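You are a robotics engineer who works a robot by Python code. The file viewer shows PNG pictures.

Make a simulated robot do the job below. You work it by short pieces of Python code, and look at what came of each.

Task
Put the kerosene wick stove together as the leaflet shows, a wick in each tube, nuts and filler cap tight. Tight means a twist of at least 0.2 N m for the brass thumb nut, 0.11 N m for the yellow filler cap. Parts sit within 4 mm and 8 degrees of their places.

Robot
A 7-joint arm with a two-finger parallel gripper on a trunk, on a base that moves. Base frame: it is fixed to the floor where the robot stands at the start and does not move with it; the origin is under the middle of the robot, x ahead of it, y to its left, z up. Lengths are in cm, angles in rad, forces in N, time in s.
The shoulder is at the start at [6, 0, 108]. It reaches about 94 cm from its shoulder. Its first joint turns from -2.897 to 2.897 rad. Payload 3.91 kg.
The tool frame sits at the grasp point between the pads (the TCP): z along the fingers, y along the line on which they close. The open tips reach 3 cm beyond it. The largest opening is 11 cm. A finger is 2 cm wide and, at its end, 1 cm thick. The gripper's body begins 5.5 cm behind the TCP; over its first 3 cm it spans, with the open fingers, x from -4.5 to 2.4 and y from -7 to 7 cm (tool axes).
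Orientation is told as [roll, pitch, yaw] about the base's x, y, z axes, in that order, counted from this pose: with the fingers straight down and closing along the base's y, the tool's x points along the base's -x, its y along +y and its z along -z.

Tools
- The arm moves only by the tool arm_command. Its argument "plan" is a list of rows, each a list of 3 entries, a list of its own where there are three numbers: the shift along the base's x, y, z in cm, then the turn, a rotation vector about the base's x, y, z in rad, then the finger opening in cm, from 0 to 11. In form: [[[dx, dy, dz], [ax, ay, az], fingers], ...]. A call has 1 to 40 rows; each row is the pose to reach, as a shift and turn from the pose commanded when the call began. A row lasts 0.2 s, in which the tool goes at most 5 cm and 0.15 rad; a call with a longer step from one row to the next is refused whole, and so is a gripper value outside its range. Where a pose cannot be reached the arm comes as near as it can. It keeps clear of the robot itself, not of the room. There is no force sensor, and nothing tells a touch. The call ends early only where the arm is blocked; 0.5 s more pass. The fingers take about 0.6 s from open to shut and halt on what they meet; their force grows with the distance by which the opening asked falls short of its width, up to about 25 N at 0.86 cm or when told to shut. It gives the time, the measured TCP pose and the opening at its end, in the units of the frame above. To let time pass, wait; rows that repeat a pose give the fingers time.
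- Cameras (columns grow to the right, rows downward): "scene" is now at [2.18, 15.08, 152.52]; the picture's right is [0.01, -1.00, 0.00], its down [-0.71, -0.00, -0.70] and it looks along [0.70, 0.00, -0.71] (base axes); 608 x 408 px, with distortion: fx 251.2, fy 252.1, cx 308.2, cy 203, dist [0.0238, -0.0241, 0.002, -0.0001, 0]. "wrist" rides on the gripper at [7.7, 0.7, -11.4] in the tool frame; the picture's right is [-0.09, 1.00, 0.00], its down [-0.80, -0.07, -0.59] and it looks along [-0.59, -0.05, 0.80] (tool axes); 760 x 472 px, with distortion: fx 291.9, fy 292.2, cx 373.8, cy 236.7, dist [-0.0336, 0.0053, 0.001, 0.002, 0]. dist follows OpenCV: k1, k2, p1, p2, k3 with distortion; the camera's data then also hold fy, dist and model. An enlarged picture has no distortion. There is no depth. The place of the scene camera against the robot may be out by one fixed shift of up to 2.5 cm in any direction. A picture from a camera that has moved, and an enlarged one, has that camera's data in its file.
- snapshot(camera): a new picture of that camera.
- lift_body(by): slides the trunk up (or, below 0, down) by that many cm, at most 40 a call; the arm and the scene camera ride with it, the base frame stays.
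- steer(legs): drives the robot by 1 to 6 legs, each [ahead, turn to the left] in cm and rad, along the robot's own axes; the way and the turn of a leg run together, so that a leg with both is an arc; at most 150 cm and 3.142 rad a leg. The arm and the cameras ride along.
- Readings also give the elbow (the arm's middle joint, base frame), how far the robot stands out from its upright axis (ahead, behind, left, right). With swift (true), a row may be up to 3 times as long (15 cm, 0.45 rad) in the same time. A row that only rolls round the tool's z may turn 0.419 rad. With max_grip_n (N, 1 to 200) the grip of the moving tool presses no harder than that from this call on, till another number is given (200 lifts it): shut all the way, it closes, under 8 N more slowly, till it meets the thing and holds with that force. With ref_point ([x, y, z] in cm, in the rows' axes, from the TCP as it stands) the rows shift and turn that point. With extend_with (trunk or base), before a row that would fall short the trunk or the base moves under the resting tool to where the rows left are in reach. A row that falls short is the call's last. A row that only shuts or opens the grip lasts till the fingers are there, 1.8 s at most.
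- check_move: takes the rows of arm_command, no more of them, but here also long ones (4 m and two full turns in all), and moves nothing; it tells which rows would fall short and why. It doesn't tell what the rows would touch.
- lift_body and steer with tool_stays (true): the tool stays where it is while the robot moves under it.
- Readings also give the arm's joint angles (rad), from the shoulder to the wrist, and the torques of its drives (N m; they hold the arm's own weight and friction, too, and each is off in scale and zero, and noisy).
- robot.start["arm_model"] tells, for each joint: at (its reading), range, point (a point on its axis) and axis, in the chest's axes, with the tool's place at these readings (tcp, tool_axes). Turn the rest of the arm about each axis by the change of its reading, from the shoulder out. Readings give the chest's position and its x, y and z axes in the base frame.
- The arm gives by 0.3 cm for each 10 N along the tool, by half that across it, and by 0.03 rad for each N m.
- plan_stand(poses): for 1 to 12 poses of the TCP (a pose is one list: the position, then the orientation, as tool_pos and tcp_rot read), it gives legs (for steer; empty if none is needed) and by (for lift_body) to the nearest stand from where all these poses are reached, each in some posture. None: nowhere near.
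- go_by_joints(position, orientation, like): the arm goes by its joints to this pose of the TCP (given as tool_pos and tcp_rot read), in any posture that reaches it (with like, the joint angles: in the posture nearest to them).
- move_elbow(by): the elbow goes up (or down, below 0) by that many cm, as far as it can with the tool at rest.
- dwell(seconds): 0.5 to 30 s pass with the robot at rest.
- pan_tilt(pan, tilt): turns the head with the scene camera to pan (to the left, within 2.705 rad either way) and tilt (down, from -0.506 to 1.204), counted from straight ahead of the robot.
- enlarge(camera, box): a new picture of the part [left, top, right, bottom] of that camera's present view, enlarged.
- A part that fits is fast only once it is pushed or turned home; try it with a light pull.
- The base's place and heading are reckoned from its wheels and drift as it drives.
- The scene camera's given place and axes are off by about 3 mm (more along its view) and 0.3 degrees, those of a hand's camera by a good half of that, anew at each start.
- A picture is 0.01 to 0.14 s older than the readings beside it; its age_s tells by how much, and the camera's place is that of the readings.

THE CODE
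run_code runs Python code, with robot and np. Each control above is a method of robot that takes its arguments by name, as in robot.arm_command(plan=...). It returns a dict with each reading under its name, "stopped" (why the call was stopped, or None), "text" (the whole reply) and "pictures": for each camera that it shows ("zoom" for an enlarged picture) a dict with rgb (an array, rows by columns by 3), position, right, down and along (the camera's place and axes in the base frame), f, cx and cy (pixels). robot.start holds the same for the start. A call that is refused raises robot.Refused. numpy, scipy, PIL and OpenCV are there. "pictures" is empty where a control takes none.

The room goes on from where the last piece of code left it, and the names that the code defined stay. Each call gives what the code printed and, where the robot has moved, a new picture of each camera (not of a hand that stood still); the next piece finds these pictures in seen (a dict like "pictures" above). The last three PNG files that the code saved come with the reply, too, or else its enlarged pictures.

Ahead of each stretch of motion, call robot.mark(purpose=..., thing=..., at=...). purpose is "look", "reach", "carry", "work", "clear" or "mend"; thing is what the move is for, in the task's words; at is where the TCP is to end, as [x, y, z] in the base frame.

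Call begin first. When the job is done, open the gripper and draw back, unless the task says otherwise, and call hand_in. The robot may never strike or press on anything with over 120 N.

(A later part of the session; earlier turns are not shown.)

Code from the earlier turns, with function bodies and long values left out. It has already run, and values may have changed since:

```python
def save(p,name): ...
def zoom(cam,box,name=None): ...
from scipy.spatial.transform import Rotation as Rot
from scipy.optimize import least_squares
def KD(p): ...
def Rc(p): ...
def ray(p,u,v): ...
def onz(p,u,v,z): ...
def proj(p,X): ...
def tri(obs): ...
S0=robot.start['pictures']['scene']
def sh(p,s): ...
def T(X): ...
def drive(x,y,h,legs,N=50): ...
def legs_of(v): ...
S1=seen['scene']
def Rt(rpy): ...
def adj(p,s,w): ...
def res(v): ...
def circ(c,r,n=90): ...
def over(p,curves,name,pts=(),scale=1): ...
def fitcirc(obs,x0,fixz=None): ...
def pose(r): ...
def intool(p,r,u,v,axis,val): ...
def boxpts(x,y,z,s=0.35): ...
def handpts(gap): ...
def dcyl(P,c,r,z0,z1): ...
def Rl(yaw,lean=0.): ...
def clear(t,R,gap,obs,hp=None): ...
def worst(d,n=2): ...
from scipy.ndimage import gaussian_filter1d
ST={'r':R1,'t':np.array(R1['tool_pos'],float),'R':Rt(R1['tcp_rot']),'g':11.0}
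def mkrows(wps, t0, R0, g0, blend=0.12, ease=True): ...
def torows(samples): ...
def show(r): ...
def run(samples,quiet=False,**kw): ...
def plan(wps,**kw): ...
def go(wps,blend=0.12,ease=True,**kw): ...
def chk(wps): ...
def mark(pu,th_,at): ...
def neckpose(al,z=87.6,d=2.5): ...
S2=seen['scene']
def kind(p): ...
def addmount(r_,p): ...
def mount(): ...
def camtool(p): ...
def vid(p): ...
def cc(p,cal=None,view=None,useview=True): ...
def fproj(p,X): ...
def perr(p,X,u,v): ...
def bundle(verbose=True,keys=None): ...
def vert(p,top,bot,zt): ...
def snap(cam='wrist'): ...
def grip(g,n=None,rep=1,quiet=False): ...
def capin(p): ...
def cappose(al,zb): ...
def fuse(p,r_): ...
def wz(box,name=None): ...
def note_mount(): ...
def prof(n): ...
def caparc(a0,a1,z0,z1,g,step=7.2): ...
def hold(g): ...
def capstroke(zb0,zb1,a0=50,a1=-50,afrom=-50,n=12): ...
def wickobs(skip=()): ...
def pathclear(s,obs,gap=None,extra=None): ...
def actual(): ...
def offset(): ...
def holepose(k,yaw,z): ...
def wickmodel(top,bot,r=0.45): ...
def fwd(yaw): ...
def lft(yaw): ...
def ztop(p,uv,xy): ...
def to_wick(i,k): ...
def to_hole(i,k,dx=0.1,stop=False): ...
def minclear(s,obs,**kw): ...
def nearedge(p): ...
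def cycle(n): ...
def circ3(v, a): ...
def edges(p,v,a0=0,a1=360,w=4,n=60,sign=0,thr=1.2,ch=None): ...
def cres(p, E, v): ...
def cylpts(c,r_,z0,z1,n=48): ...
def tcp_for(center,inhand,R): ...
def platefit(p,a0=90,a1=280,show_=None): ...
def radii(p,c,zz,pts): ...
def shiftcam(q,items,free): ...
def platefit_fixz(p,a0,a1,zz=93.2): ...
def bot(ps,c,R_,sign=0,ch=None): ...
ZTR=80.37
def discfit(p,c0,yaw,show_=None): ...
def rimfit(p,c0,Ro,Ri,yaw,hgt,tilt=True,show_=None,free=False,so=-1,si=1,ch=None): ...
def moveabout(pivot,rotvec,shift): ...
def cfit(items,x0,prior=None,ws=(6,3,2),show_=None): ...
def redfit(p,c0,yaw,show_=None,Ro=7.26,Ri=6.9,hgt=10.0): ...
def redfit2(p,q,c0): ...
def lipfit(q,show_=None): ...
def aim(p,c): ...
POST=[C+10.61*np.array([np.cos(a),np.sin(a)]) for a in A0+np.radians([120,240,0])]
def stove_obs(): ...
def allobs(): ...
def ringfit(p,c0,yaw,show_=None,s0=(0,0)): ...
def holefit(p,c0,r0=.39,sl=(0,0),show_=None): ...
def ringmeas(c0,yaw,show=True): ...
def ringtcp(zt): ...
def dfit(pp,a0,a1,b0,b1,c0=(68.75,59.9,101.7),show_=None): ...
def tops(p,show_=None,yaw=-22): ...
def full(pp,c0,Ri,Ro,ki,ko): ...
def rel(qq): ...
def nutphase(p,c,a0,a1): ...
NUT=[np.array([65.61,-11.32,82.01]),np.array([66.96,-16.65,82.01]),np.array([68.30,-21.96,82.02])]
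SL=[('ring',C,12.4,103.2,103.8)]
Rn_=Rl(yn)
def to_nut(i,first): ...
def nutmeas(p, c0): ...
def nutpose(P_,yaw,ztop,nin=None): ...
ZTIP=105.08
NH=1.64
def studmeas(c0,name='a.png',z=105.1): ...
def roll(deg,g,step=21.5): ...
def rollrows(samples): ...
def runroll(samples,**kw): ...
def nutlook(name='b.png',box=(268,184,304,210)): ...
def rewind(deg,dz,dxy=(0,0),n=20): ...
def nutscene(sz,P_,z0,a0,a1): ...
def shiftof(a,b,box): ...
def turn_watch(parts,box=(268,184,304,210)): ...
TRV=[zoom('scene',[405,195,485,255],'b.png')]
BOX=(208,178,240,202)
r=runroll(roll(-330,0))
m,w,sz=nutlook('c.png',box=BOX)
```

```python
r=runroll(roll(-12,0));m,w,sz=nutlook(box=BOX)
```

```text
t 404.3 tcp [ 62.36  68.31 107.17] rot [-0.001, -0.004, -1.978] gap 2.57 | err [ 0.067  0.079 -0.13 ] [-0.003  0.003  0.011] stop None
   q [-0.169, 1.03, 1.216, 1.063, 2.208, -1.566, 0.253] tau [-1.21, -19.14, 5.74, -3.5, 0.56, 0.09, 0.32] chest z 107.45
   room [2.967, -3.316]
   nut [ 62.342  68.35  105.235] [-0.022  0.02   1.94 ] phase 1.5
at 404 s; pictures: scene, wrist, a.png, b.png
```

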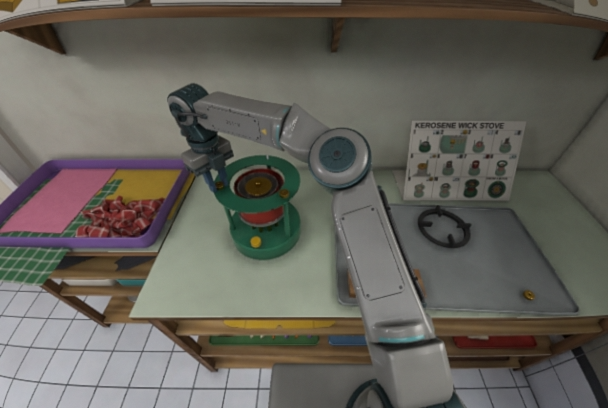

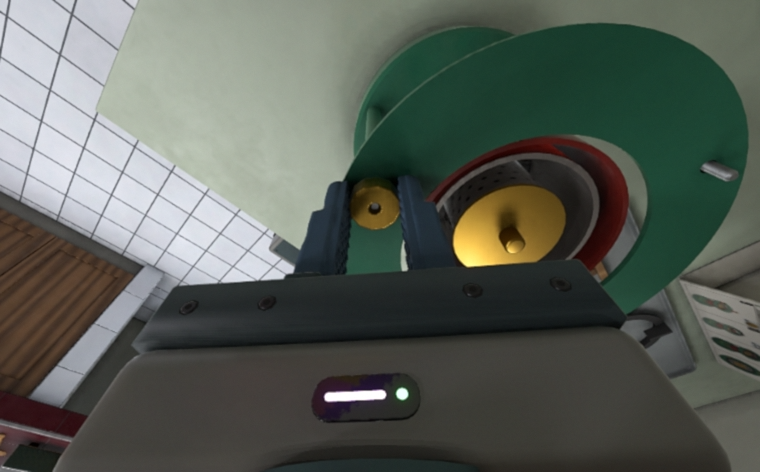

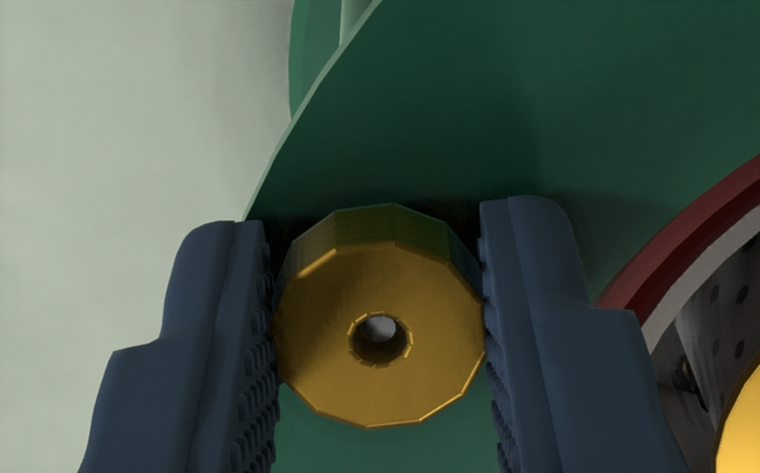

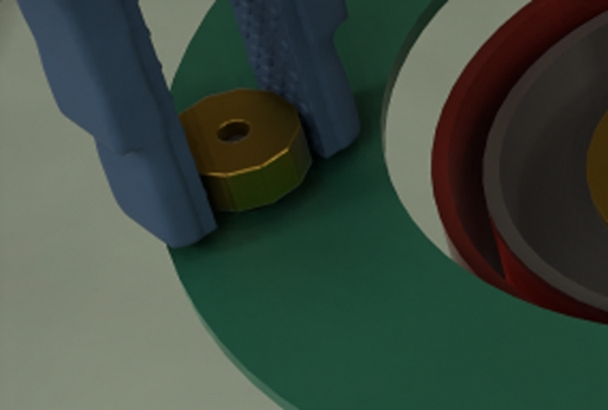

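```python
AM=robot.start['arm_model'];print(AM)
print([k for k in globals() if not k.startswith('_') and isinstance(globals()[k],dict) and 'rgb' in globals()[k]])
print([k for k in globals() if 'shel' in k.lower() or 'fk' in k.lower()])
zs=zoom('scene',[150,60,290,200],'a.png')
zs2=zoom('scene',[230,0,400,110],'b.png')
```

```text
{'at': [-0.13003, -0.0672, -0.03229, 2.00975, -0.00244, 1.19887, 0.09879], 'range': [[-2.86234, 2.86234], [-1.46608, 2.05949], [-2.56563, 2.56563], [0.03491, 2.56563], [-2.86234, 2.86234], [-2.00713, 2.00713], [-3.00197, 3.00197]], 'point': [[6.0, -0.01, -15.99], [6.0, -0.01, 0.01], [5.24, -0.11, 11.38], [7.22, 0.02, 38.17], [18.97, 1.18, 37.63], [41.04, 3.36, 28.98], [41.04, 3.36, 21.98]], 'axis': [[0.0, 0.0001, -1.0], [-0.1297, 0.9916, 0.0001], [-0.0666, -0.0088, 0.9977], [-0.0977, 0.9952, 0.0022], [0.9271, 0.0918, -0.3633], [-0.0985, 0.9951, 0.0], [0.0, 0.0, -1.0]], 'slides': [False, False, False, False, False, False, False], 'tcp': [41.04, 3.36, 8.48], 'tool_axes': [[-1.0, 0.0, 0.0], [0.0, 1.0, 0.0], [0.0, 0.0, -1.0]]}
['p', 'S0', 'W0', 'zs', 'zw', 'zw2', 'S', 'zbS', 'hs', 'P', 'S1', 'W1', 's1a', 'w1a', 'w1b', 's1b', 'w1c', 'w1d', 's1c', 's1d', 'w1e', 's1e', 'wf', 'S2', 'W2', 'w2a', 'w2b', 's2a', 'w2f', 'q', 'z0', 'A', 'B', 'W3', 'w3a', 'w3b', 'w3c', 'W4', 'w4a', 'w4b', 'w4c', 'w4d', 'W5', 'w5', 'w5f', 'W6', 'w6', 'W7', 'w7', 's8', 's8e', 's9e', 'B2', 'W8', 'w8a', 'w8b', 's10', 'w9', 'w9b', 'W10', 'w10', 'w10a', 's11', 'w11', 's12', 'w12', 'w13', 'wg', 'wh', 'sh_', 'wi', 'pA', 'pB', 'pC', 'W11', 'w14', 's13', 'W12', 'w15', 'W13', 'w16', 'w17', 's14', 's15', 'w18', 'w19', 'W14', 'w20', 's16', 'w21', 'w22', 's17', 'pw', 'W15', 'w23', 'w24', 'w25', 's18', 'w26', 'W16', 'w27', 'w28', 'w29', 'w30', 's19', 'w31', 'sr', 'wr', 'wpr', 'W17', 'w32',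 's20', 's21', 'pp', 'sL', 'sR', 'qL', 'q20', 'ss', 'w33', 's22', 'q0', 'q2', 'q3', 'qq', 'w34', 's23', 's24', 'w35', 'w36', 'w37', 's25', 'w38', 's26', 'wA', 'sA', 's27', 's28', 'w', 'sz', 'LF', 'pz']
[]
at 404 s; pictures: a.png, b.png
```

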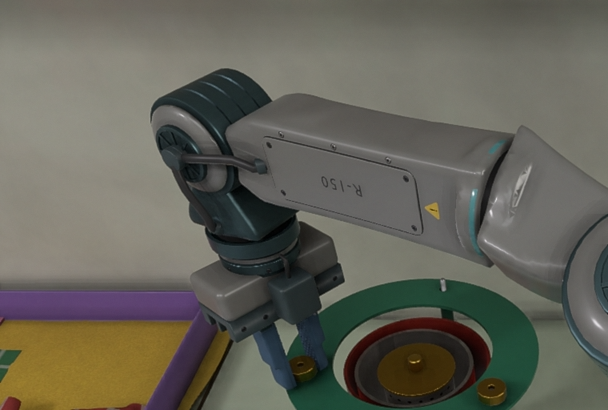

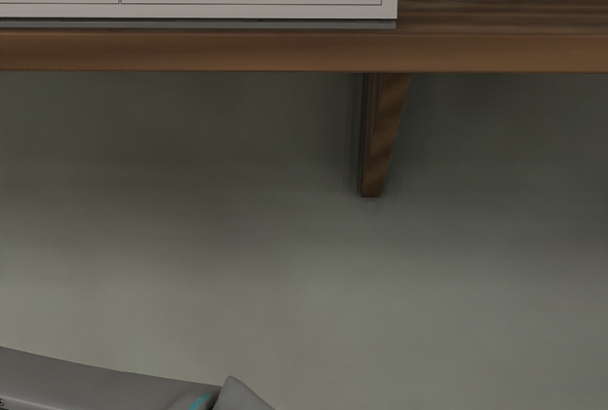

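```python
nv=np.array([np.cos(0.288),np.sin(0.288),0]);lv=np.array([-nv[1],nv[0],0])
for nm in ['S0','S','S1','S2']:
    p_=globals()[nm];print(nm,p_['position'],np.dot(p_['position'],nv),p_['along'],p_['rgb'].shape)
q=cc(zs2);print(q['position'],q['position']@nv)
for nm,(u,v) in {'low':(300,72),'top':(300,33),'brk_bot':(372,197),'brk_top':(395,74),'leaf':(397,18)}.items():
    print(nm,[ (round(float(onz(q,u,v,z)@nv),1),round(float(onz(q,u,v,z)@lv),1),z) for z in (120,125,130,136,138,140,142,144)])
from PIL import Image
im=np.vstack([globals()[nm]['rgb'][:130] for nm in ['S0','S1','S2']]);Image.fromarray(im).resize((1216,780),Image.LANCZOS).save('a.png')
```

```text
S0 [  2.18  15.08 152.52] 6.373464535792373 [ 0.7    0.004 -0.715] (408, 608, 3)
S [  4.401  14.729 151.673] 8.40298261653399 [ 0.7    0.004 -0.715] (408, 608, 3)
S1 [ 17.73  29.8  152.52] 25.464017761136752 [ 0.67   0.202 -0.714] (408, 608, 3)
S2 [ 17.76  29.76 152.47] 25.4814207703605 [ 0.67   0.202 -0.715] (408, 608, 3)
[ 19.746  29.689 151.87 ] 27.36583706421361
low [(214.8, 20.4, 120), (185.4, 20.8, 125), (156.0, 21.2, 130), (120.7, 21.6, 136), (108.9, 21.8, 138), (97.2, 21.9, 140), (85.4, 22.1, 142), (73.6, 22.3, 144)]
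top [(252.1, 20.0, 120), (216.9, 20.5, 125), (181.6, 20.9, 130), (139.3, 21.5, 136), (125.2, 21.6, 138), (111.1, 21.8, 140), (97.0, 22.0, 142), (82.9, 22.2, 144)]
brk_bot [(145.0, 12.7, 120), (126.5, 14.3, 125), (108.1, 15.9, 130), (85.9, 17.8, 136), (78.5, 18.5, 138), (71.2, 19.1, 140), (63.8, 19.7, 142), (56.4, 20.4, 144)]
brk_top [(213.3, 4.4, 120), (184.1, 7.3, 125), (155.0, 10.2, 130), (120.0, 13.6, 136), (108.3, 14.8, 138), (96.6, 16.0, 140), (84.9, 17.1, 142), (73.3, 18.3, 144)]
leaf [(270.3, -0.8, 120), (232.2, 2.9, 125), (194.1, 6.6, 130), (148.3, 11.1, 136), (133.1, 12.5, 138), (117.9, 14.0, 140), (102.6, 15.5, 142), (87.4, 17.0, 144)]
at 404 s; pictures: a.png
```

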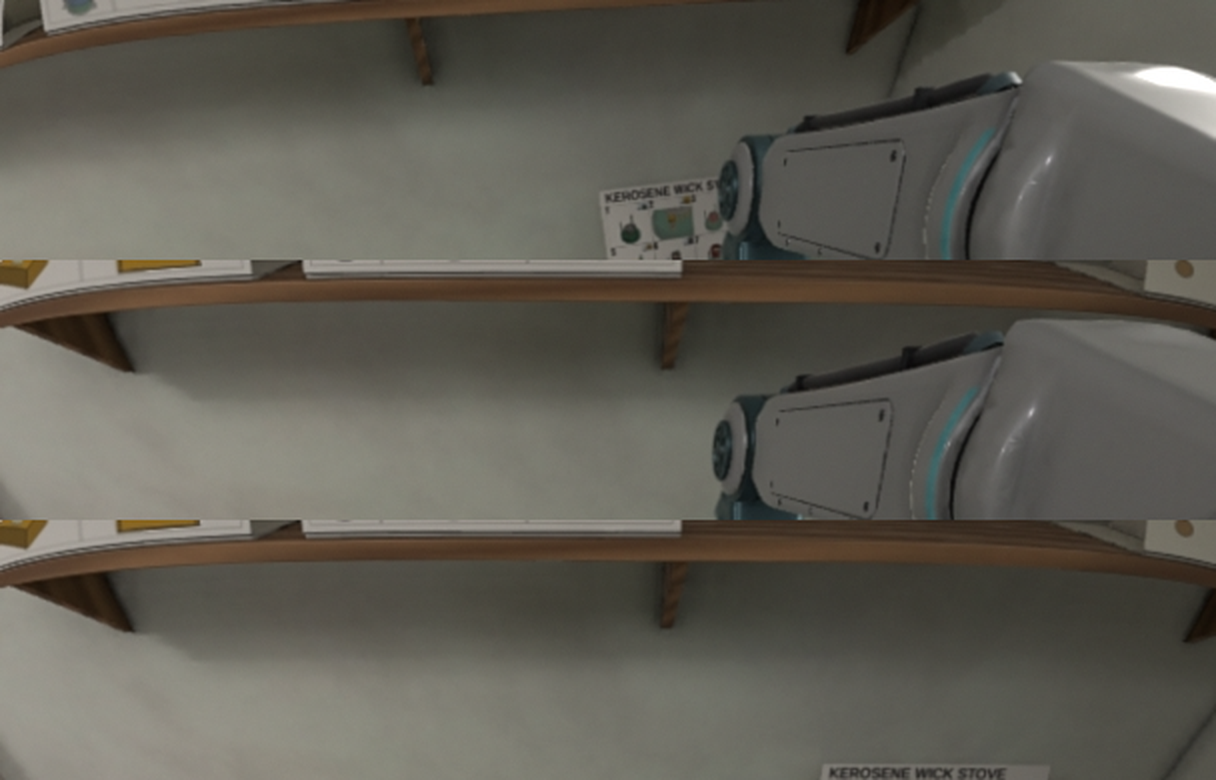

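```python
def lowedge(p_,cols,rows):
    im=p_['rgb'].astype(float);br=(im[...,0]-im[...,2])/(im.sum(2)+1);out=[]
    for u in cols:
        c=gaussian_filter1d(br[rows[0]:rows[1],u-2:u+3].mean(1),0.7);d=np.gradient(c);i=int(np.argmin(d))
        if 0<i<len(d)-1: out.append((u,rows[0]+i+0.5*(d[i-1]-d[i+1])/(d[i-1]-2*d[i]+d[i+1])))
    return out
obs=[(cc(S0),lowedge(S0,range(30,190,10),(0,40))),(cc(S1),lowedge(S1,range(100,320,15),(0,40))),(cc(zs2),lowedge(zs2,range(20,340,25),(45,110)))]
def res(x):
    o=[]
    for q_,E in obs:
        for u,v in E:
            c_,d=ray(q_,u,v);n_=np.array([np.cos(x[2]),np.sin(x[2]),0]);s_=(x[0]-c_@n_)/(d@n_);o.append(c_[2]+s_*d[2]-x[1])
    return np.array(o)
o=least_squares(res,[96,140,0.288],loss='soft_l1',f_scale=.1);print(o.x,np.round(o.fun,2))
print('brk bottom',tri([(cc(S0),213,42),(cc(S1),333.5,54.5)]))
print('right brk bottom',tri([(cc(S0),424.5,26),(cc(S2),593,61)]))
def fk(qj,chest,axes):
    Pn=[np.array(x,float) for x in AM['point']]+[np.array(AM['tcp'],float)];Ax=[np.array(x,float) for x in AM['axis']]
    for i in range(7):
        Rm=Rot.from_rotvec(Ax[i]/np.linalg.norm(Ax[i])*(qj[i]-AM['at'][i])).as_matrix()
        for j in range(i+1,8): Pn[j]=Pn[i]+Rm@(Pn[j]-Pn[i])
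        for j in range(i+1,7): Ax[j]=Rm@Ax[j]
    M=np.array(axes).T;return [M@x+chest for x in Pn],[M@a for a in Ax]
r=ST['r'];Pn,Ax=fk(r['joint angles'],np.array(r['chest position']),r['chest axes'])
for x in Pn: print(x,round(x@nv,1))
q=cc(zs)
# radius of the wrist housing from its outline
c_=proj(q,Pn[5])[0];print(c_, np.linalg.norm(Pn[5]-q['position'])/q['f'])
over(q,[],'a.png',pts=[Pn[5],Pn[5]+[0,0,5],Pn[5]+5*Ax[5],Pn[5]-5*Ax[5],Pn[4],Pn[6]])
```

```text
[ 94.628 140.331   0.26 ] [-0.01 -0.01 -0.    0.02  0.01  0.05 -0.01  0.04 -0.01  0.03 -0.01  0.01 -0.01  0.01 -0.05  0.01 -0.09 -0.08 -0.01 -0.01  0.02  0.05  0.1   0.11  0.08  0.07
  0.06  0.01  0.03  0.02 -0.   -0.04 -0.04 -0.05 -0.04 -0.03 -0.03 -0.03 -0.03 -0.03 -0.02 -0.01 -0.01 -0.  ]
brk bottom (array([ 99.016,  46.132, 129.914]), [0.21506861863707472, 0.2150686186370975])
right brk bottom (array([130.813, -33.408, 128.025]), [0.17902164092742476, 0.17902164092744757])
[25.665 16.474 91.458] 29.3
[ 25.668  16.477 107.458] 29.3
[ 34.441  20.778 113.323] 38.9
[ 53.968  34.293 125.881] 61.5
[ 58.7    44.91  128.024] 69.0
[ 62.359  68.431 127.787] 79.2
[ 62.35   68.396 120.787] 79.2
[ 62.332  68.328 107.287] 79.2
[220.469 133.191] 0.08457394240851968
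at 404 s; pictures: a.png
```

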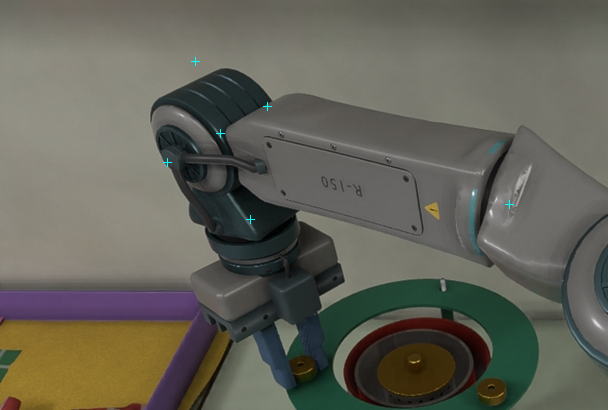

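```python
p0=ST['t'].copy();R0=ST['R']
mark('clear','second brass thumb nut',p0+[0,0,4])
grip(3.3)
first=[(p0+[0,0,3.6],R0,3.3,2.2),(p0+[0.3,-6,4.6],Rl(-1.9),3.6),(np.array([64.5,42,111.0]),Rl(-1.5),3.8)]
wps,g=to_nut(2,first)
s=plan(wps);print(len(s),minclear(s[2:],[o for o in allobs() if o[0] not in('post0','stud0')]))
mark('reach','third brass thumb nut',g)
run(s)
SL.append(('nutL',POST[0],1.35,103.7,105.4))
P=note_mount();w=wz([320,150,430,240]);m=nutmeas(w,NUT[2]);print(m);save(w,'a.png')
sz=zoom('scene',[205,145,315,220],'b.png')
```

```text
t 405.0 tcp [ 62.31  68.3  107.19] rot [0.001, -0.007, -1.988] gap 3.33 | err [ 0.017  0.069 -0.11 ] [-0.007  0.002  0.001] stop None
   q [-0.168, 1.03, 1.216, 1.065, 2.21, -1.564, 0.264] tau [0.6, -17.88, 5.14, -3.2, -0.17, 0.12, 0.02] chest z 107.45
32 [('fing-nutR', 2.89), ('fing-nutR', 3.06), ('fing-ring', 3.76)]
t 411.8 tcp [ 68.33 -21.89  83.82] rot [-0.002, 0.001, -0.539] gap 3.75 | err [ 0.08  0.07 -0.15] [-0.001  0.002  0.   ] stop None
   q [1.756, 1.58, 1.499, 1.552, 1.562, -1.499, -2.52] tau [0.82, -16.88, 7.57, 0.04, -0.18, 0.06, 0.1] chest z 107.66
(array([ 68.154, -22.01 ,  82.02 ]), array([ 0.056, -0.201,  1.785]), np.float64(1.2977895425474721), np.float64(0.027628333842926622), np.float64(0.001796937637531526))
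at 412 s; pictures: scene, wrist, a.png, b.png
```

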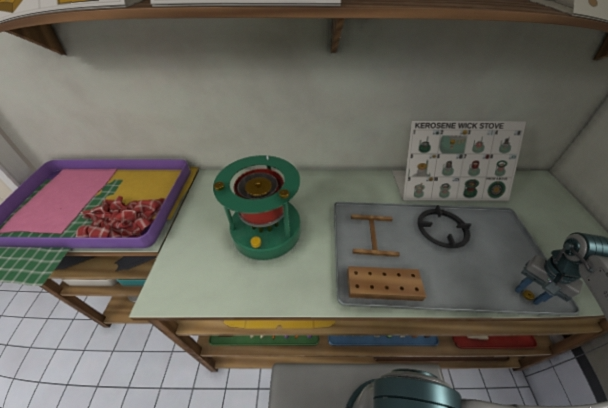

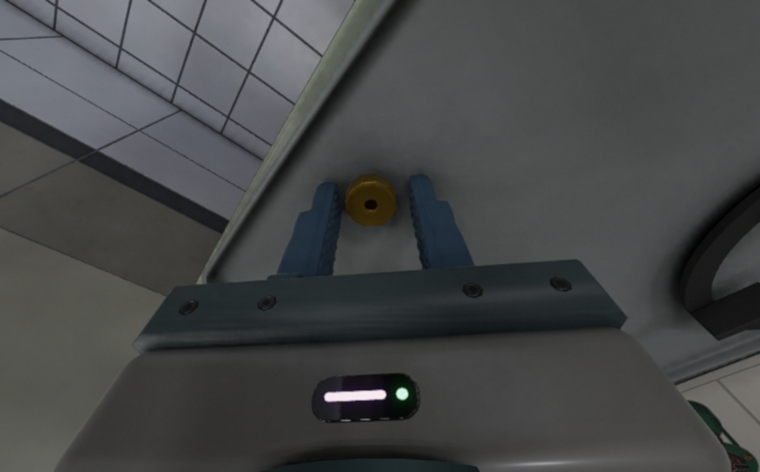

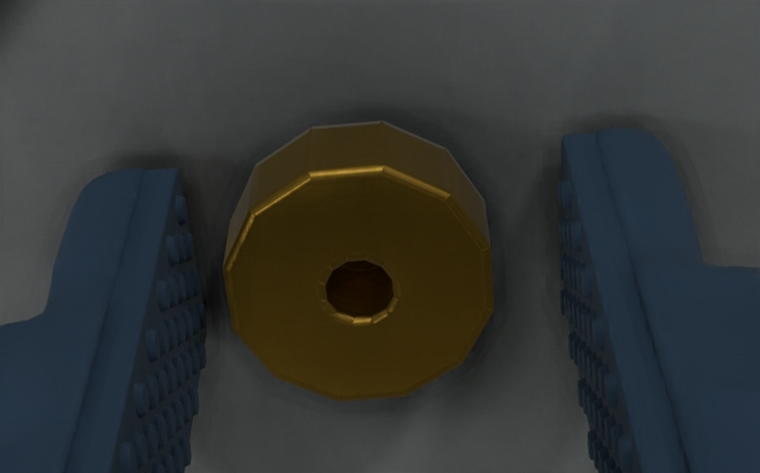

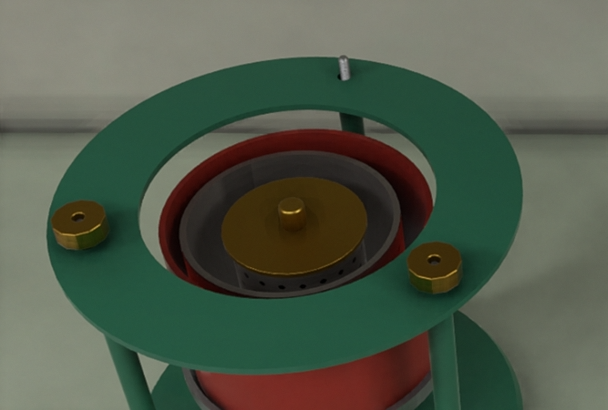

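```python
TRV.append(P)
mark('reach','third brass thumb nut',ST['t'])
grip(0,20)
P=note_mount();w=wz([320,150,430,240]);m=nutmeas(w,NUT[2]);print(m);NIN=m[1];save(w,'a.png')
tb=pose(ST['r'])[0]
mark('carry','third brass thumb nut',ST['t']+[0,0,7])
r=robot.lift_body(by=7);ST['r']=r;ST['t']=ST['t']+[0,0,7];show(r);print(r['trunk travel left (down, up)'])
P=note_mount();TRV.append(P)
for ys in (0.85,0.75,0.65):
    t1,R1=nutpose(POST[2],ys,ZTIP+NH+2.7)
    chk([(ST['t']+[0,5,5],Rn_),(np.array([72,30,111]),Rl(0.4)),(t1,R1),(t1-[0,0,4.2],R1)])
```

```text
t 412.6 tcp [ 68.33 -21.88  83.85] rot [0.0, 0.001, -0.539] gap 2.57 | err [ 0.08  0.08 -0.12] [0.001 0.001 0.   ] stop None
   q [1.756, 1.578, 1.499, 1.552, 1.566, -1.499, -2.522] tau [0.22, -16.94, 7.53, -0.17, -0.14, 0.05, 0.01] chest z 107.66
(array([ 68.291, -21.894,  82.02 ]), array([ 0.046, -0.034,  1.878]), np.float64(1.2995380773295382), np.float64(0.2564734159914508), np.float64(0.002178045870553036))
t 414.6 tcp [ 68.36 -22.01  90.91] rot [0.0, 0.001, -0.539] gap 0.0 | err [ 0.11 -0.05 -0.06] [0.001 0.001 0.   ] stop None
   q [1.758, 1.583, 1.508, 1.55, 1.56, -1.508, -2.522] tau [-0.28, -16.84, 7.55, -0.2, 0.11, -0.07, 0.0] chest z 114.28
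[-58.9, 2.1]
every row is in reach
every row is in reach
every row is in reach
at 415 s; pictures: scene, wrist, a.png
```

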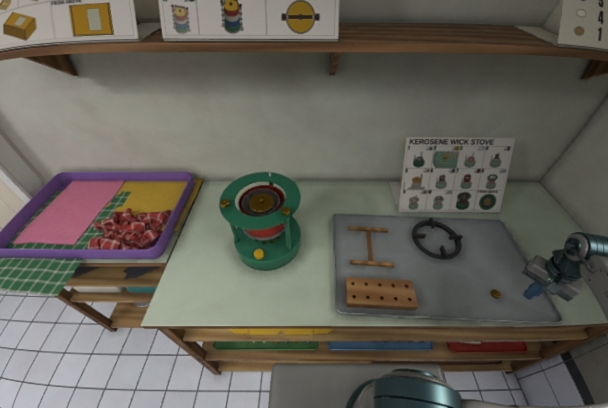

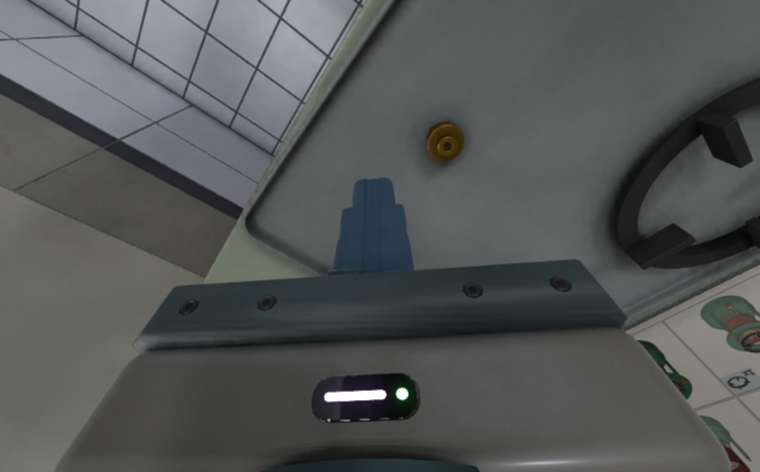

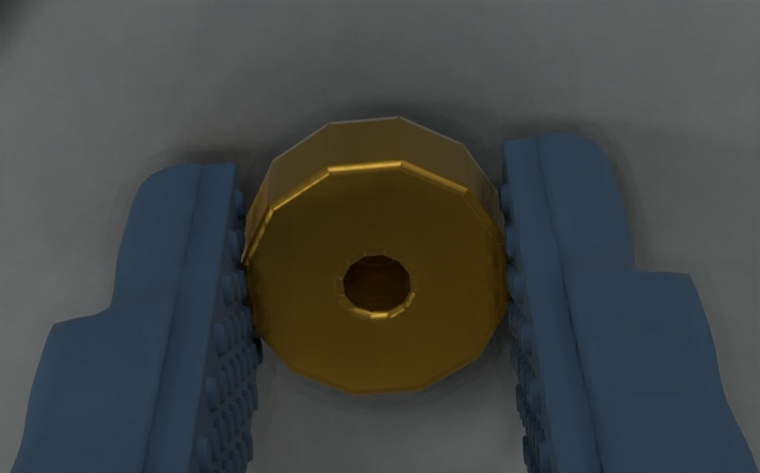

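```python
print(r['text'])
wN=wz([405,112,485,172]);save(wN,'a.png');sN=zoom('scene',[482,284,510,304],'b.png')
print(tri([(cc(P),447,146),(cc(sN),304,170)]))
print(onz(cc(P),447,146,82.01))
```

```text
clock: 414.6
tool_pos: [68.36, -22.01, 90.91]
tcp_rot: [0.0, 0.001, -0.539]
finger_gap: 0.0
joint angles: [1.758, 1.583, 1.508, 1.55, 1.56, -1.508, -2.522]
joint torques: [-0.28, -16.84, 7.55, -0.2, 0.11, -0.07, 0.0]
elbow: [33.16, -20.97, 113.69]
trunk travel left (down, up): [-58.9, 2.1]
robot x, y, heading: [19.86, 15.02, 0.288]
stands out: [41.8, 25.5, 25.8, 54.5]
chest position: [19.85, 14.6, 114.28]
chest axes: [[0.9592, 0.2828, 0.0], [-0.2828, 0.9592, 0.0001], [0.0, -0.0001, 1.0]]
head pan, tilt: [0.007, 0.796]
(array([ 71.35 , -17.437,  81.292]), [0.1889367854001229, 0.1889367854001618])
[ 70.842 -17.501  82.01 ]
at 415 s; pictures: a.png, b.png
```

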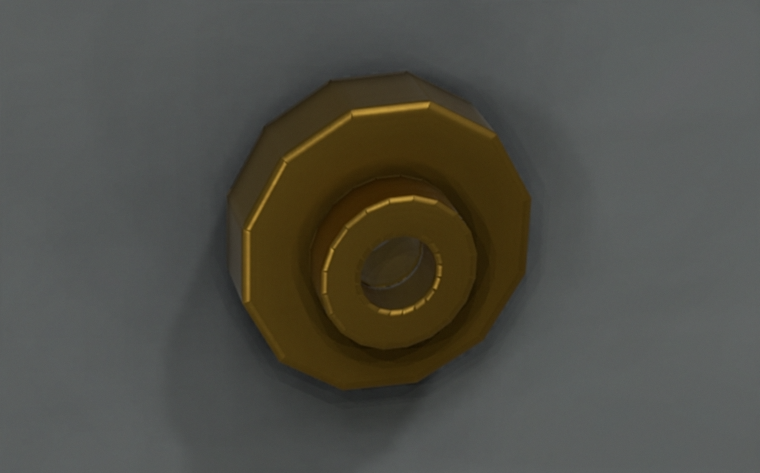

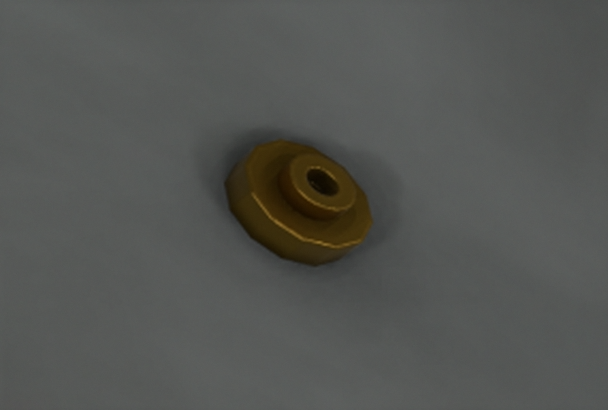

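```python
q=cc(wN)
V=np.array([(350,111),(430,102.5),(497,136),(246,230),(286,159),(246,301),(283,362)],float)
X=np.array([onz(q,u,v,81.35) for u,v in V])[:,:2]
def f(x):
    d=X-x[:2];a=np.arctan2(d[:,1],d[:,0]);k=np.round((a-x[3])/(np.pi/6));aa=x[3]+k*np.pi/6
    return (d-x[2]*np.c_[np.cos(aa),np.sin(aa)]).ravel()
o=min((least_squares(f,[70.8,-17.5,1.33,ph]) for ph in np.radians([0,8,15,23])),key=lambda o:o.cost);print(o.x[:3],'vertex az',np.degrees(o.x[3])%30,np.round(o.fun,3))
fb=cfit([(q,lambda x:[x[0],x[1],82.01,x[2]],dict(sign=0,thr=.3))],[*onz(q,399,272,82.01)[:2],0.66],ws=(8,5,3),show_=['a.png']);print(fb,onz(q,399,274,82.01))
N3=np.r_[o.x[:2],80.87];PH=(np.degrees(o.x[3])+15)%30
print('flat normal az',PH)
qP=cc(P)
for nm,uv in {'corner':(246,225),'rimR1':(290,263),'rimF1':(300,128),'rimF2':(380,18)}.items():
    print(nm,[onz(qP,*uv,z) for z in (80.4,81.5,82.5)])
sT=zoom('scene',[470,250,580,335],'b.png');wT=wz([225,150,345,280]);save(wT,'c.png')
```

```text
[ 70.935 -17.473   1.343] vertex az 15.524176164316767 [-0.02  -0.012 -0.007 -0.004  0.013 -0.004  0.005  0.001  0.008  0.015 -0.016  0.01   0.017 -0.006]
(array([ 70.903, -17.487,   0.697]), [(57, 0.26)]) [ 70.908 -17.483  82.01 ]
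flat normal az 0.5241761643167671
corner [array([ 67.294, -35.571,  80.4  ]), array([ 67.029, -34.658,  81.5  ]), array([ 66.789, -33.827,  82.5  ])]
rimR1 [array([ 72.914, -35.663,  80.4  ]), array([ 72.364, -34.745,  81.5  ]), array([ 71.864, -33.91 ,  82.5  ])]
rimF1 [array([ 64.015, -25.536,  80.4  ]), array([ 63.916, -25.131,  81.5  ]), array([ 63.826, -24.763,  82.5  ])]
rimF2 [array([ 62.117, -17.05 ,  80.4  ]), array([ 62.114, -17.075,  81.5  ]), array([ 62.112, -17.098,  82.5  ])]
at 415 s; pictures: a.png, b.png, c.png
```

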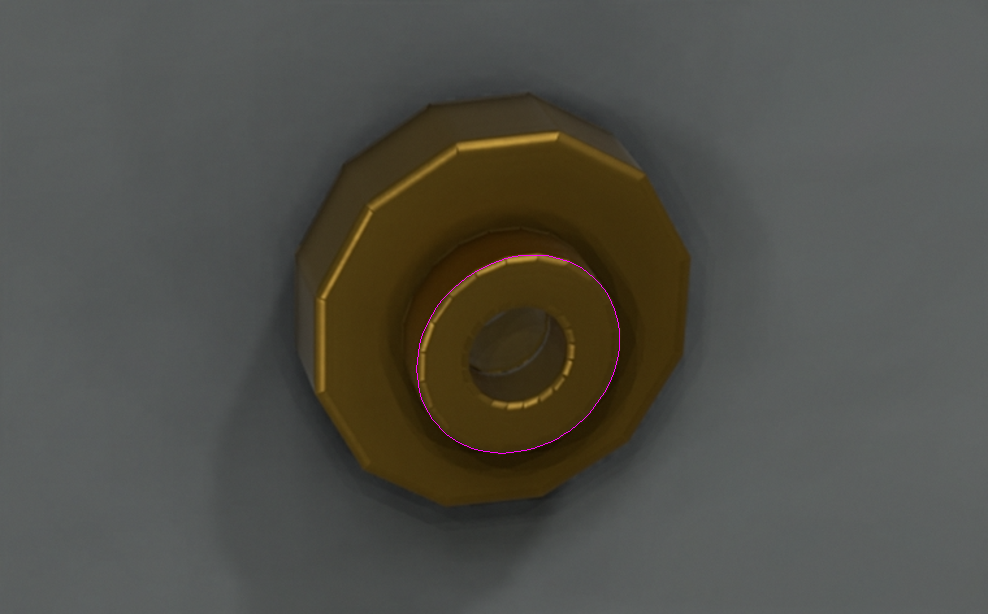

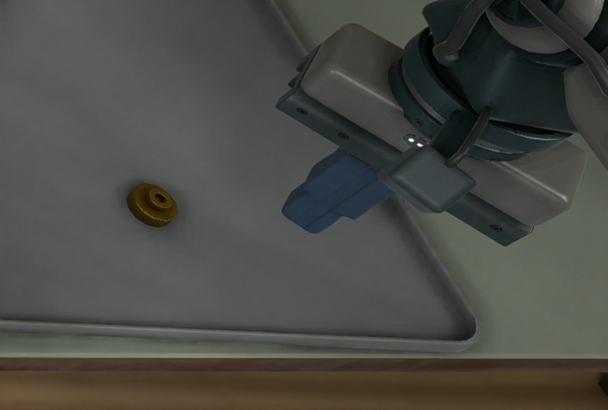

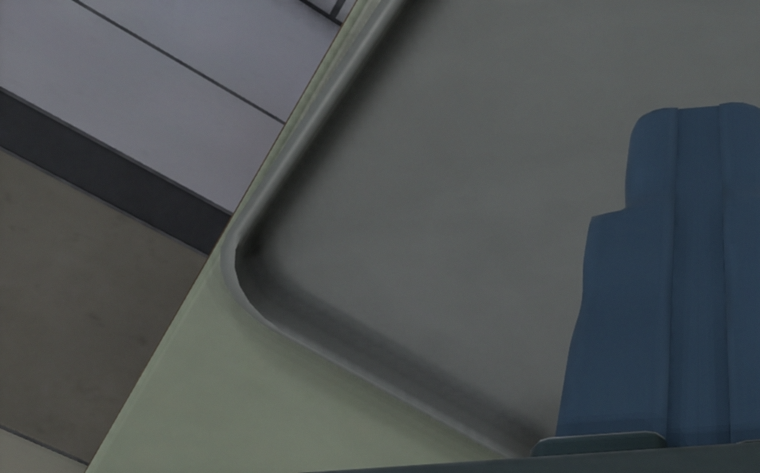

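```python
N3=np.array([70.92,-17.48,80.87]);yf=np.radians(-89.5);LA=np.radians(45)
p1=np.array([0.59,0,2.80]);p2=np.array([-0.1,0,2.48])
def npose(c,lean,pin,yaw=None):
    R=Rl(yf if yaw is None else yaw,lean);return np.array(c,float)-R@pin,R
NS=np.array([70.9,-13.5,ZTR+1.3])
a=npose(N3+[0,0,3],LA,p1);b=npose(N3,LA,p1);c_=npose(N3+[0,2,2.5],0,p1);d=npose(NS,-LA,p1);e=npose(NS,LA,p2)
chk([a,b,c_,d,e])
hp=handpts(3.8)
for nm,(t_,R_) in dict(b=b,d=d,e=e).items():
    print(nm,t_,{k:(round(float((v@R_.T+t_)[:,2].min()-ZTR),2),np.round((v@R_.T+t_)[np.argmin((v@R_.T+t_)[:,2])],1)) for k,v in hp.items()})
print(ST['t'],pose(ST['r'])[0])
```

```text
every row is in reach
b [ 70.906 -15.917  83.267] {'fing': (-0.0, array([ 72.8, -17.2,  80.4])), 'body': (5.09, array([ 64.9, -10.4,  85.5])), 'cam': (2.76, array([69.6, -1.9, 83.1]))}
d [ 70.921 -15.897  83.233] {'fing': (-0.04, array([ 72.8, -14.5,  80.3])), 'body': (3.57, array([ 65. , -23. ,  83.9])), 'cam': (13.47, array([ 70.4, -22.3,  93.8]))}
e [ 70.884 -11.676  83.353] {'fing': (0.08, array([ 72.8, -13. ,  80.5])), 'body': (5.17, array([64.8, -6.1, 85.5])), 'cam': (2.84, array([69.6,  2.3, 83.2]))}
[ 68.25 -21.96  90.97] [ 68.36 -22.01  90.91]
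at 415 s; pictures: scene, wrist
```

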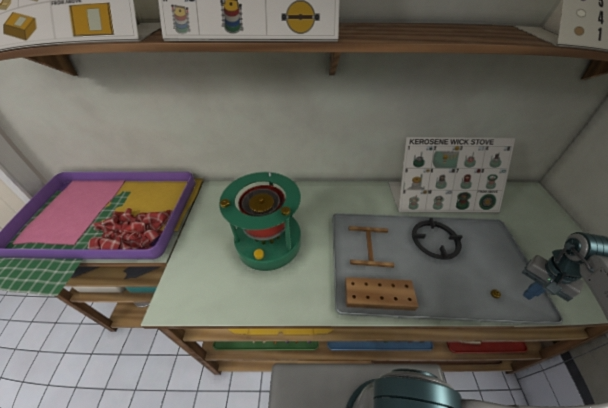

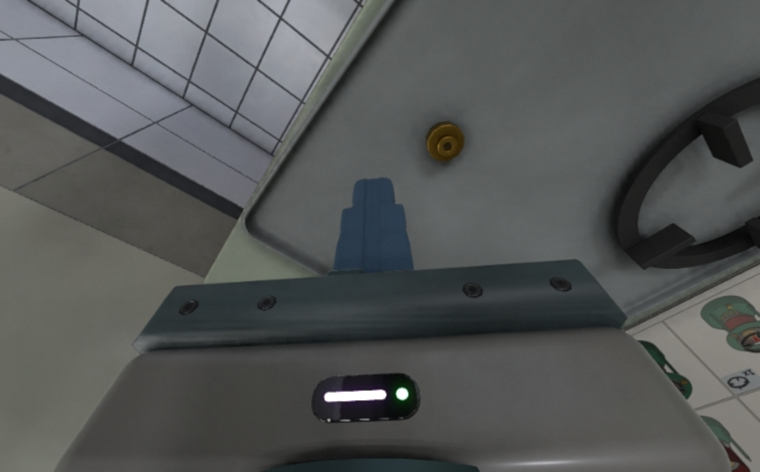

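```python
b=npose(N3+[0,0,0.2],LA,p1)
mark('mend','dropped brass thumb nut',b[0])
wps=[(b[0]+[0,0,3.2],b[1],3.8),(b[0],b[1],3.8,1.3)]
s=plan(wps);print(len(s))
run(s)
P=note_mount();w=wz([330,130,420,215]);save(w,'a.png');sz=zoom('scene',[478,278,514,304],'b.png')
q=cc(w);t,R=camtool(P);print(t,R.T@(N3-t))
over(q,[circ([N3[0],N3[1],80.37],1.33),circ([N3[0],N3[1],81.37],1.33),circ([N3[0],N3[1],82.01],.7)],'a.png',pts=[t+R@np.array([x,y,3]) for x in(-1,1) for y in(-1.9,1.9)])
```

```text
16
t 418.1 tcp [ 70.99 -15.9   83.4 ] rot [0.001, -0.781, -1.561] gap 3.78 | err [ 0.084  0.017 -0.067] [ 0.004 -0.001  0.002] stop None
   q [1.494, 1.644, 1.187, 1.796, 0.787, -1.709, -0.878] tau [0.54, -15.31, 6.71, 0.03, -1.09, -0.46, 0.0] chest z 114.88
[ 70.974 -15.845  83.424] [ 0.64  -0.074  2.964]
at 418 s; pictures: scene, wrist, b.png, a.png
```

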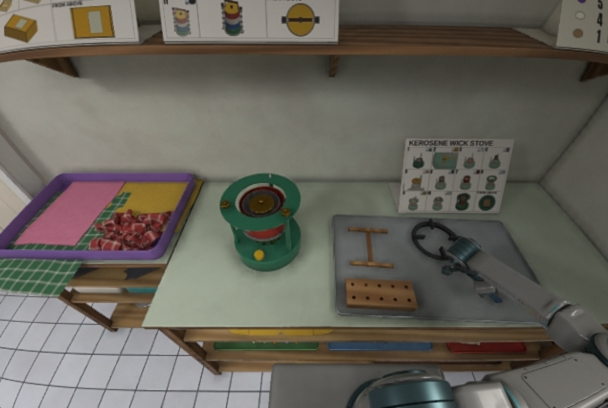

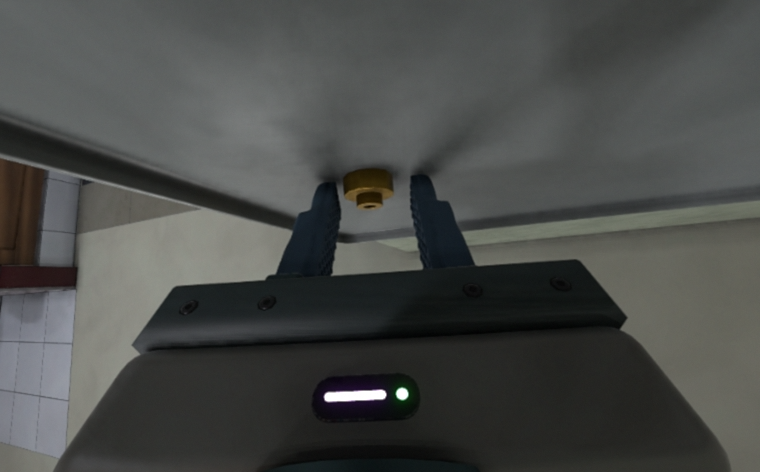

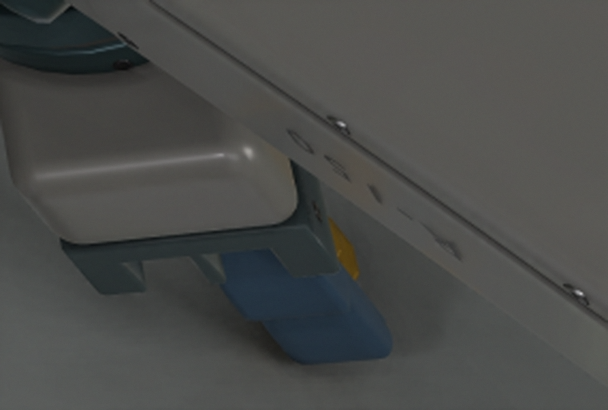

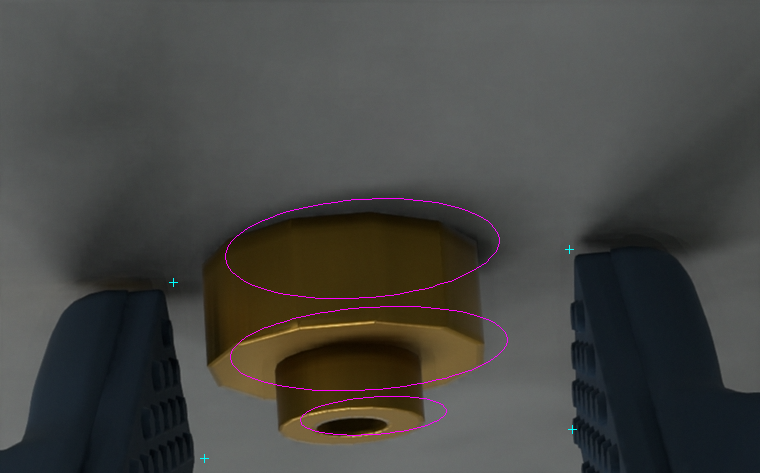

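```python
tq=ST['t']+[-0.27,0,-0.04]
mark('mend','dropped brass thumb nut',tq)
run([(tq,ST['R'],3.6),(tq,ST['R'],0)],max_grip_n=20)
P=note_mount();w=wz([330,130,420,215]);save(w,'a.png');w_g1=w
```

```text
t 419.2 tcp [ 70.61 -15.89  83.36] rot [0.0, -0.781, -1.559] gap 2.57 | err [-0.026  0.027 -0.067] [0.004 0.    0.003] stop None
   q [1.501, 1.642, 1.182, 1.805, 0.787, -1.709, -0.873] tau [0.19, -15.52, 6.67, 0.14, -0.94, -0.48, 0.04] chest z 114.88
at 419 s; pictures: scene, wrist, a.png
```

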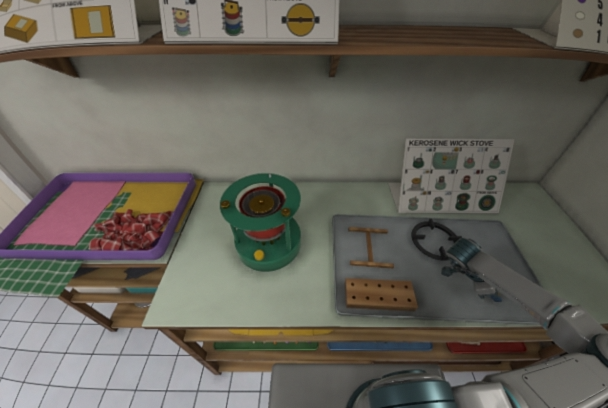

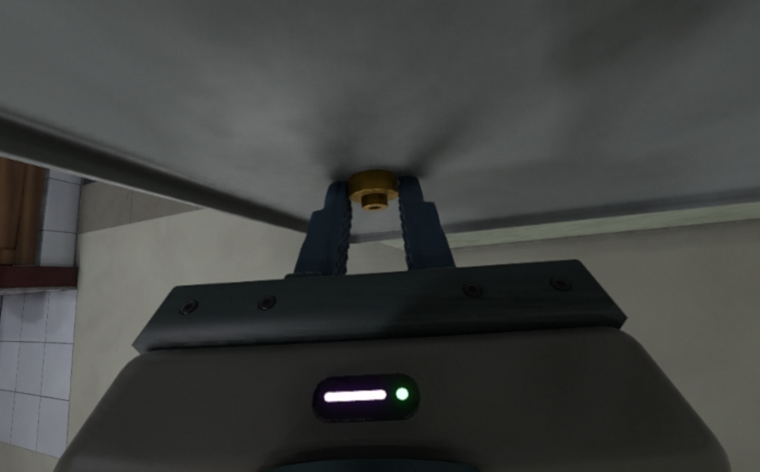

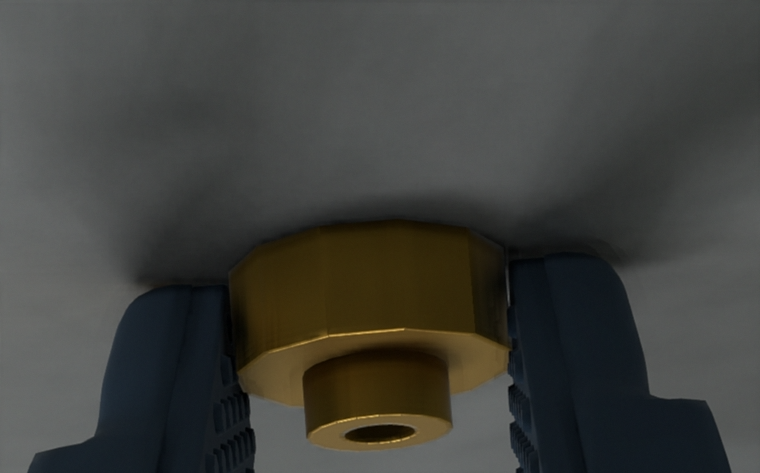

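```python
pin=np.array([0.53,0,2.86]);c0=ST['t']+ST['R']@pin;print(c0)
def swing(c0,c1,l0,l1,pa,pb,g,lift=1.8,n=17):
    out=[]
    u=np.linspace(0,1,n+1)[1:];sm=lambda x:np.clip(x,0,1)**2*(3-2*np.clip(x,0,1))
    pr=np.r_[0,prof(n-3),1,1]
    for x,k in zip(u,pr):
        c=c0+(c1-c0)*k;c[2]+=lift*min(sm(x/0.22),sm((1-x)/0.3))
        t_,R_=npose(c,l0+(l1-l0)*k,pa+(pb-pa)*k);out.append((t_,R_,g))
    return out
c1=np.array([70.7,-15.0,82.05]);LB=np.radians(-44)
s=swing(c0,c1,LA,LB,pin,pin,0)
print([round(Rot.from_matrix(b_[1]@a_[1].T).magnitude(),3) for a_,b_ in zip(s,s[1:])])
mark('mend','dropped brass thumb nut',s[-1][0])
run(s)
P=note_mount();w=wz([330,130,420,215]);save(w,'a.png');w_g2=w
uv=proj(cc(snap_s:=robot.snapshot(camera='scene')['pictures']['scene']),c1)[0];SB=[int(uv[0]-15),int(uv[1]-12),int(uv[0]+15),int(uv[1]+9)];sz=zoom('scene',SB,'b.png')
```

```text
[ 70.651 -17.565  81.03 ]
[0.043, 0.086, 0.129, 0.129, 0.129, 0.129, 0.129, 0.129, 0.129, 0.129, 0.129, 0.129, 0.086, 0.043, 0.0, 0.0]
t 422.9 tcp [ 70.9 -17.4  83.6] rot [0.002, 0.768, -1.556] gap 2.57 | err [ 0.179 -0.032 -0.139] [ 0.    -0.001  0.005] stop None
   q [1.581, 1.798, 1.477, 0.977, 2.159, -1.63, -1.932] tau [0.08, -19.17, 6.2, 0.37, 1.16, -0.24, 0.01] chest z 114.85
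at 423 s; pictures: scene, wrist, a.png, b.png
```

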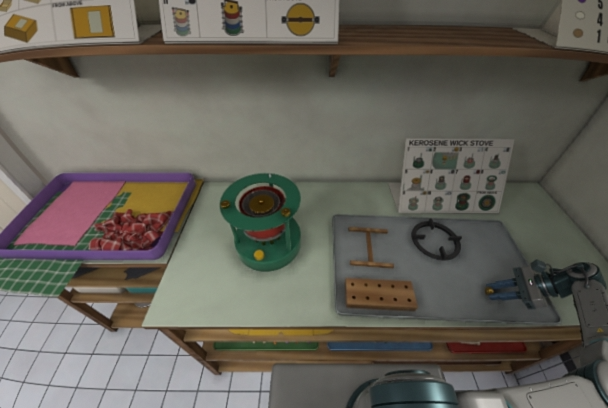

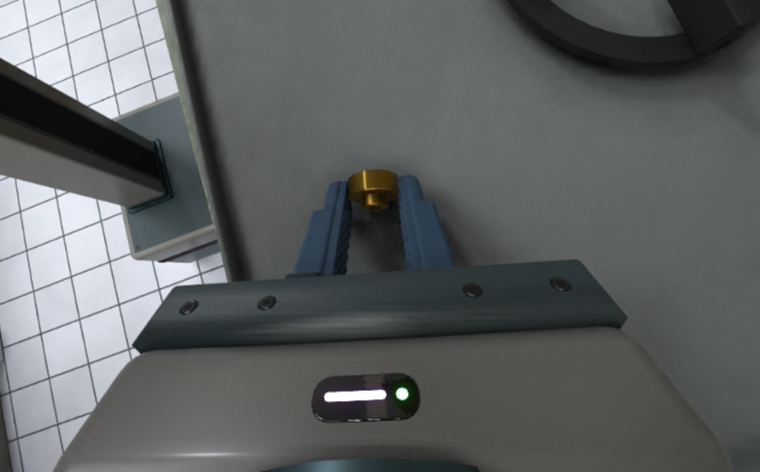

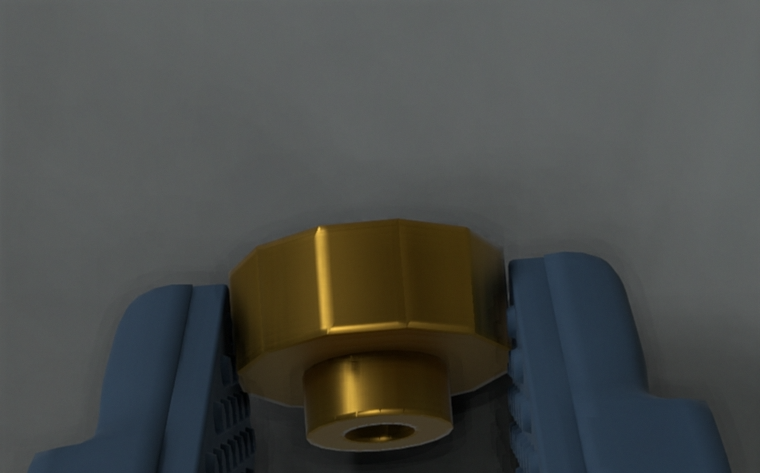

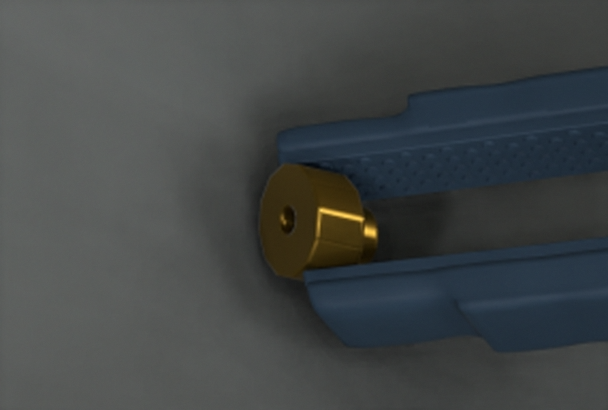

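```python
tq=ST['t']+[0,0,-0.22]
mark('mend','dropped brass thumb nut',tq)
run([(ST['t']+[0,0,-0.14],ST['R'],0),(tq,ST['R'],0),(tq,ST['R'],3.8)])
P=note_mount();w=wz([330,130,420,215]);save(w,'a.png');w_g3=w;sz=zoom('scene',SB,'b.png');s_g3=sz
```

```text
t 423.8 tcp [ 70.83 -17.39  83.33] rot [0.002, 0.768, -1.558] gap 3.83 | err [ 0.109 -0.022 -0.189] [ 0.    -0.001  0.003] stop None
   q [1.58, 1.801, 1.477, 0.97, 2.155, -1.628, -1.936] tau [0.23, -18.68, 6.1, 0.49, 1.07, -0.31, 0.02] chest z 114.84
at 424 s; pictures: scene, wrist, a.png, b.png
```

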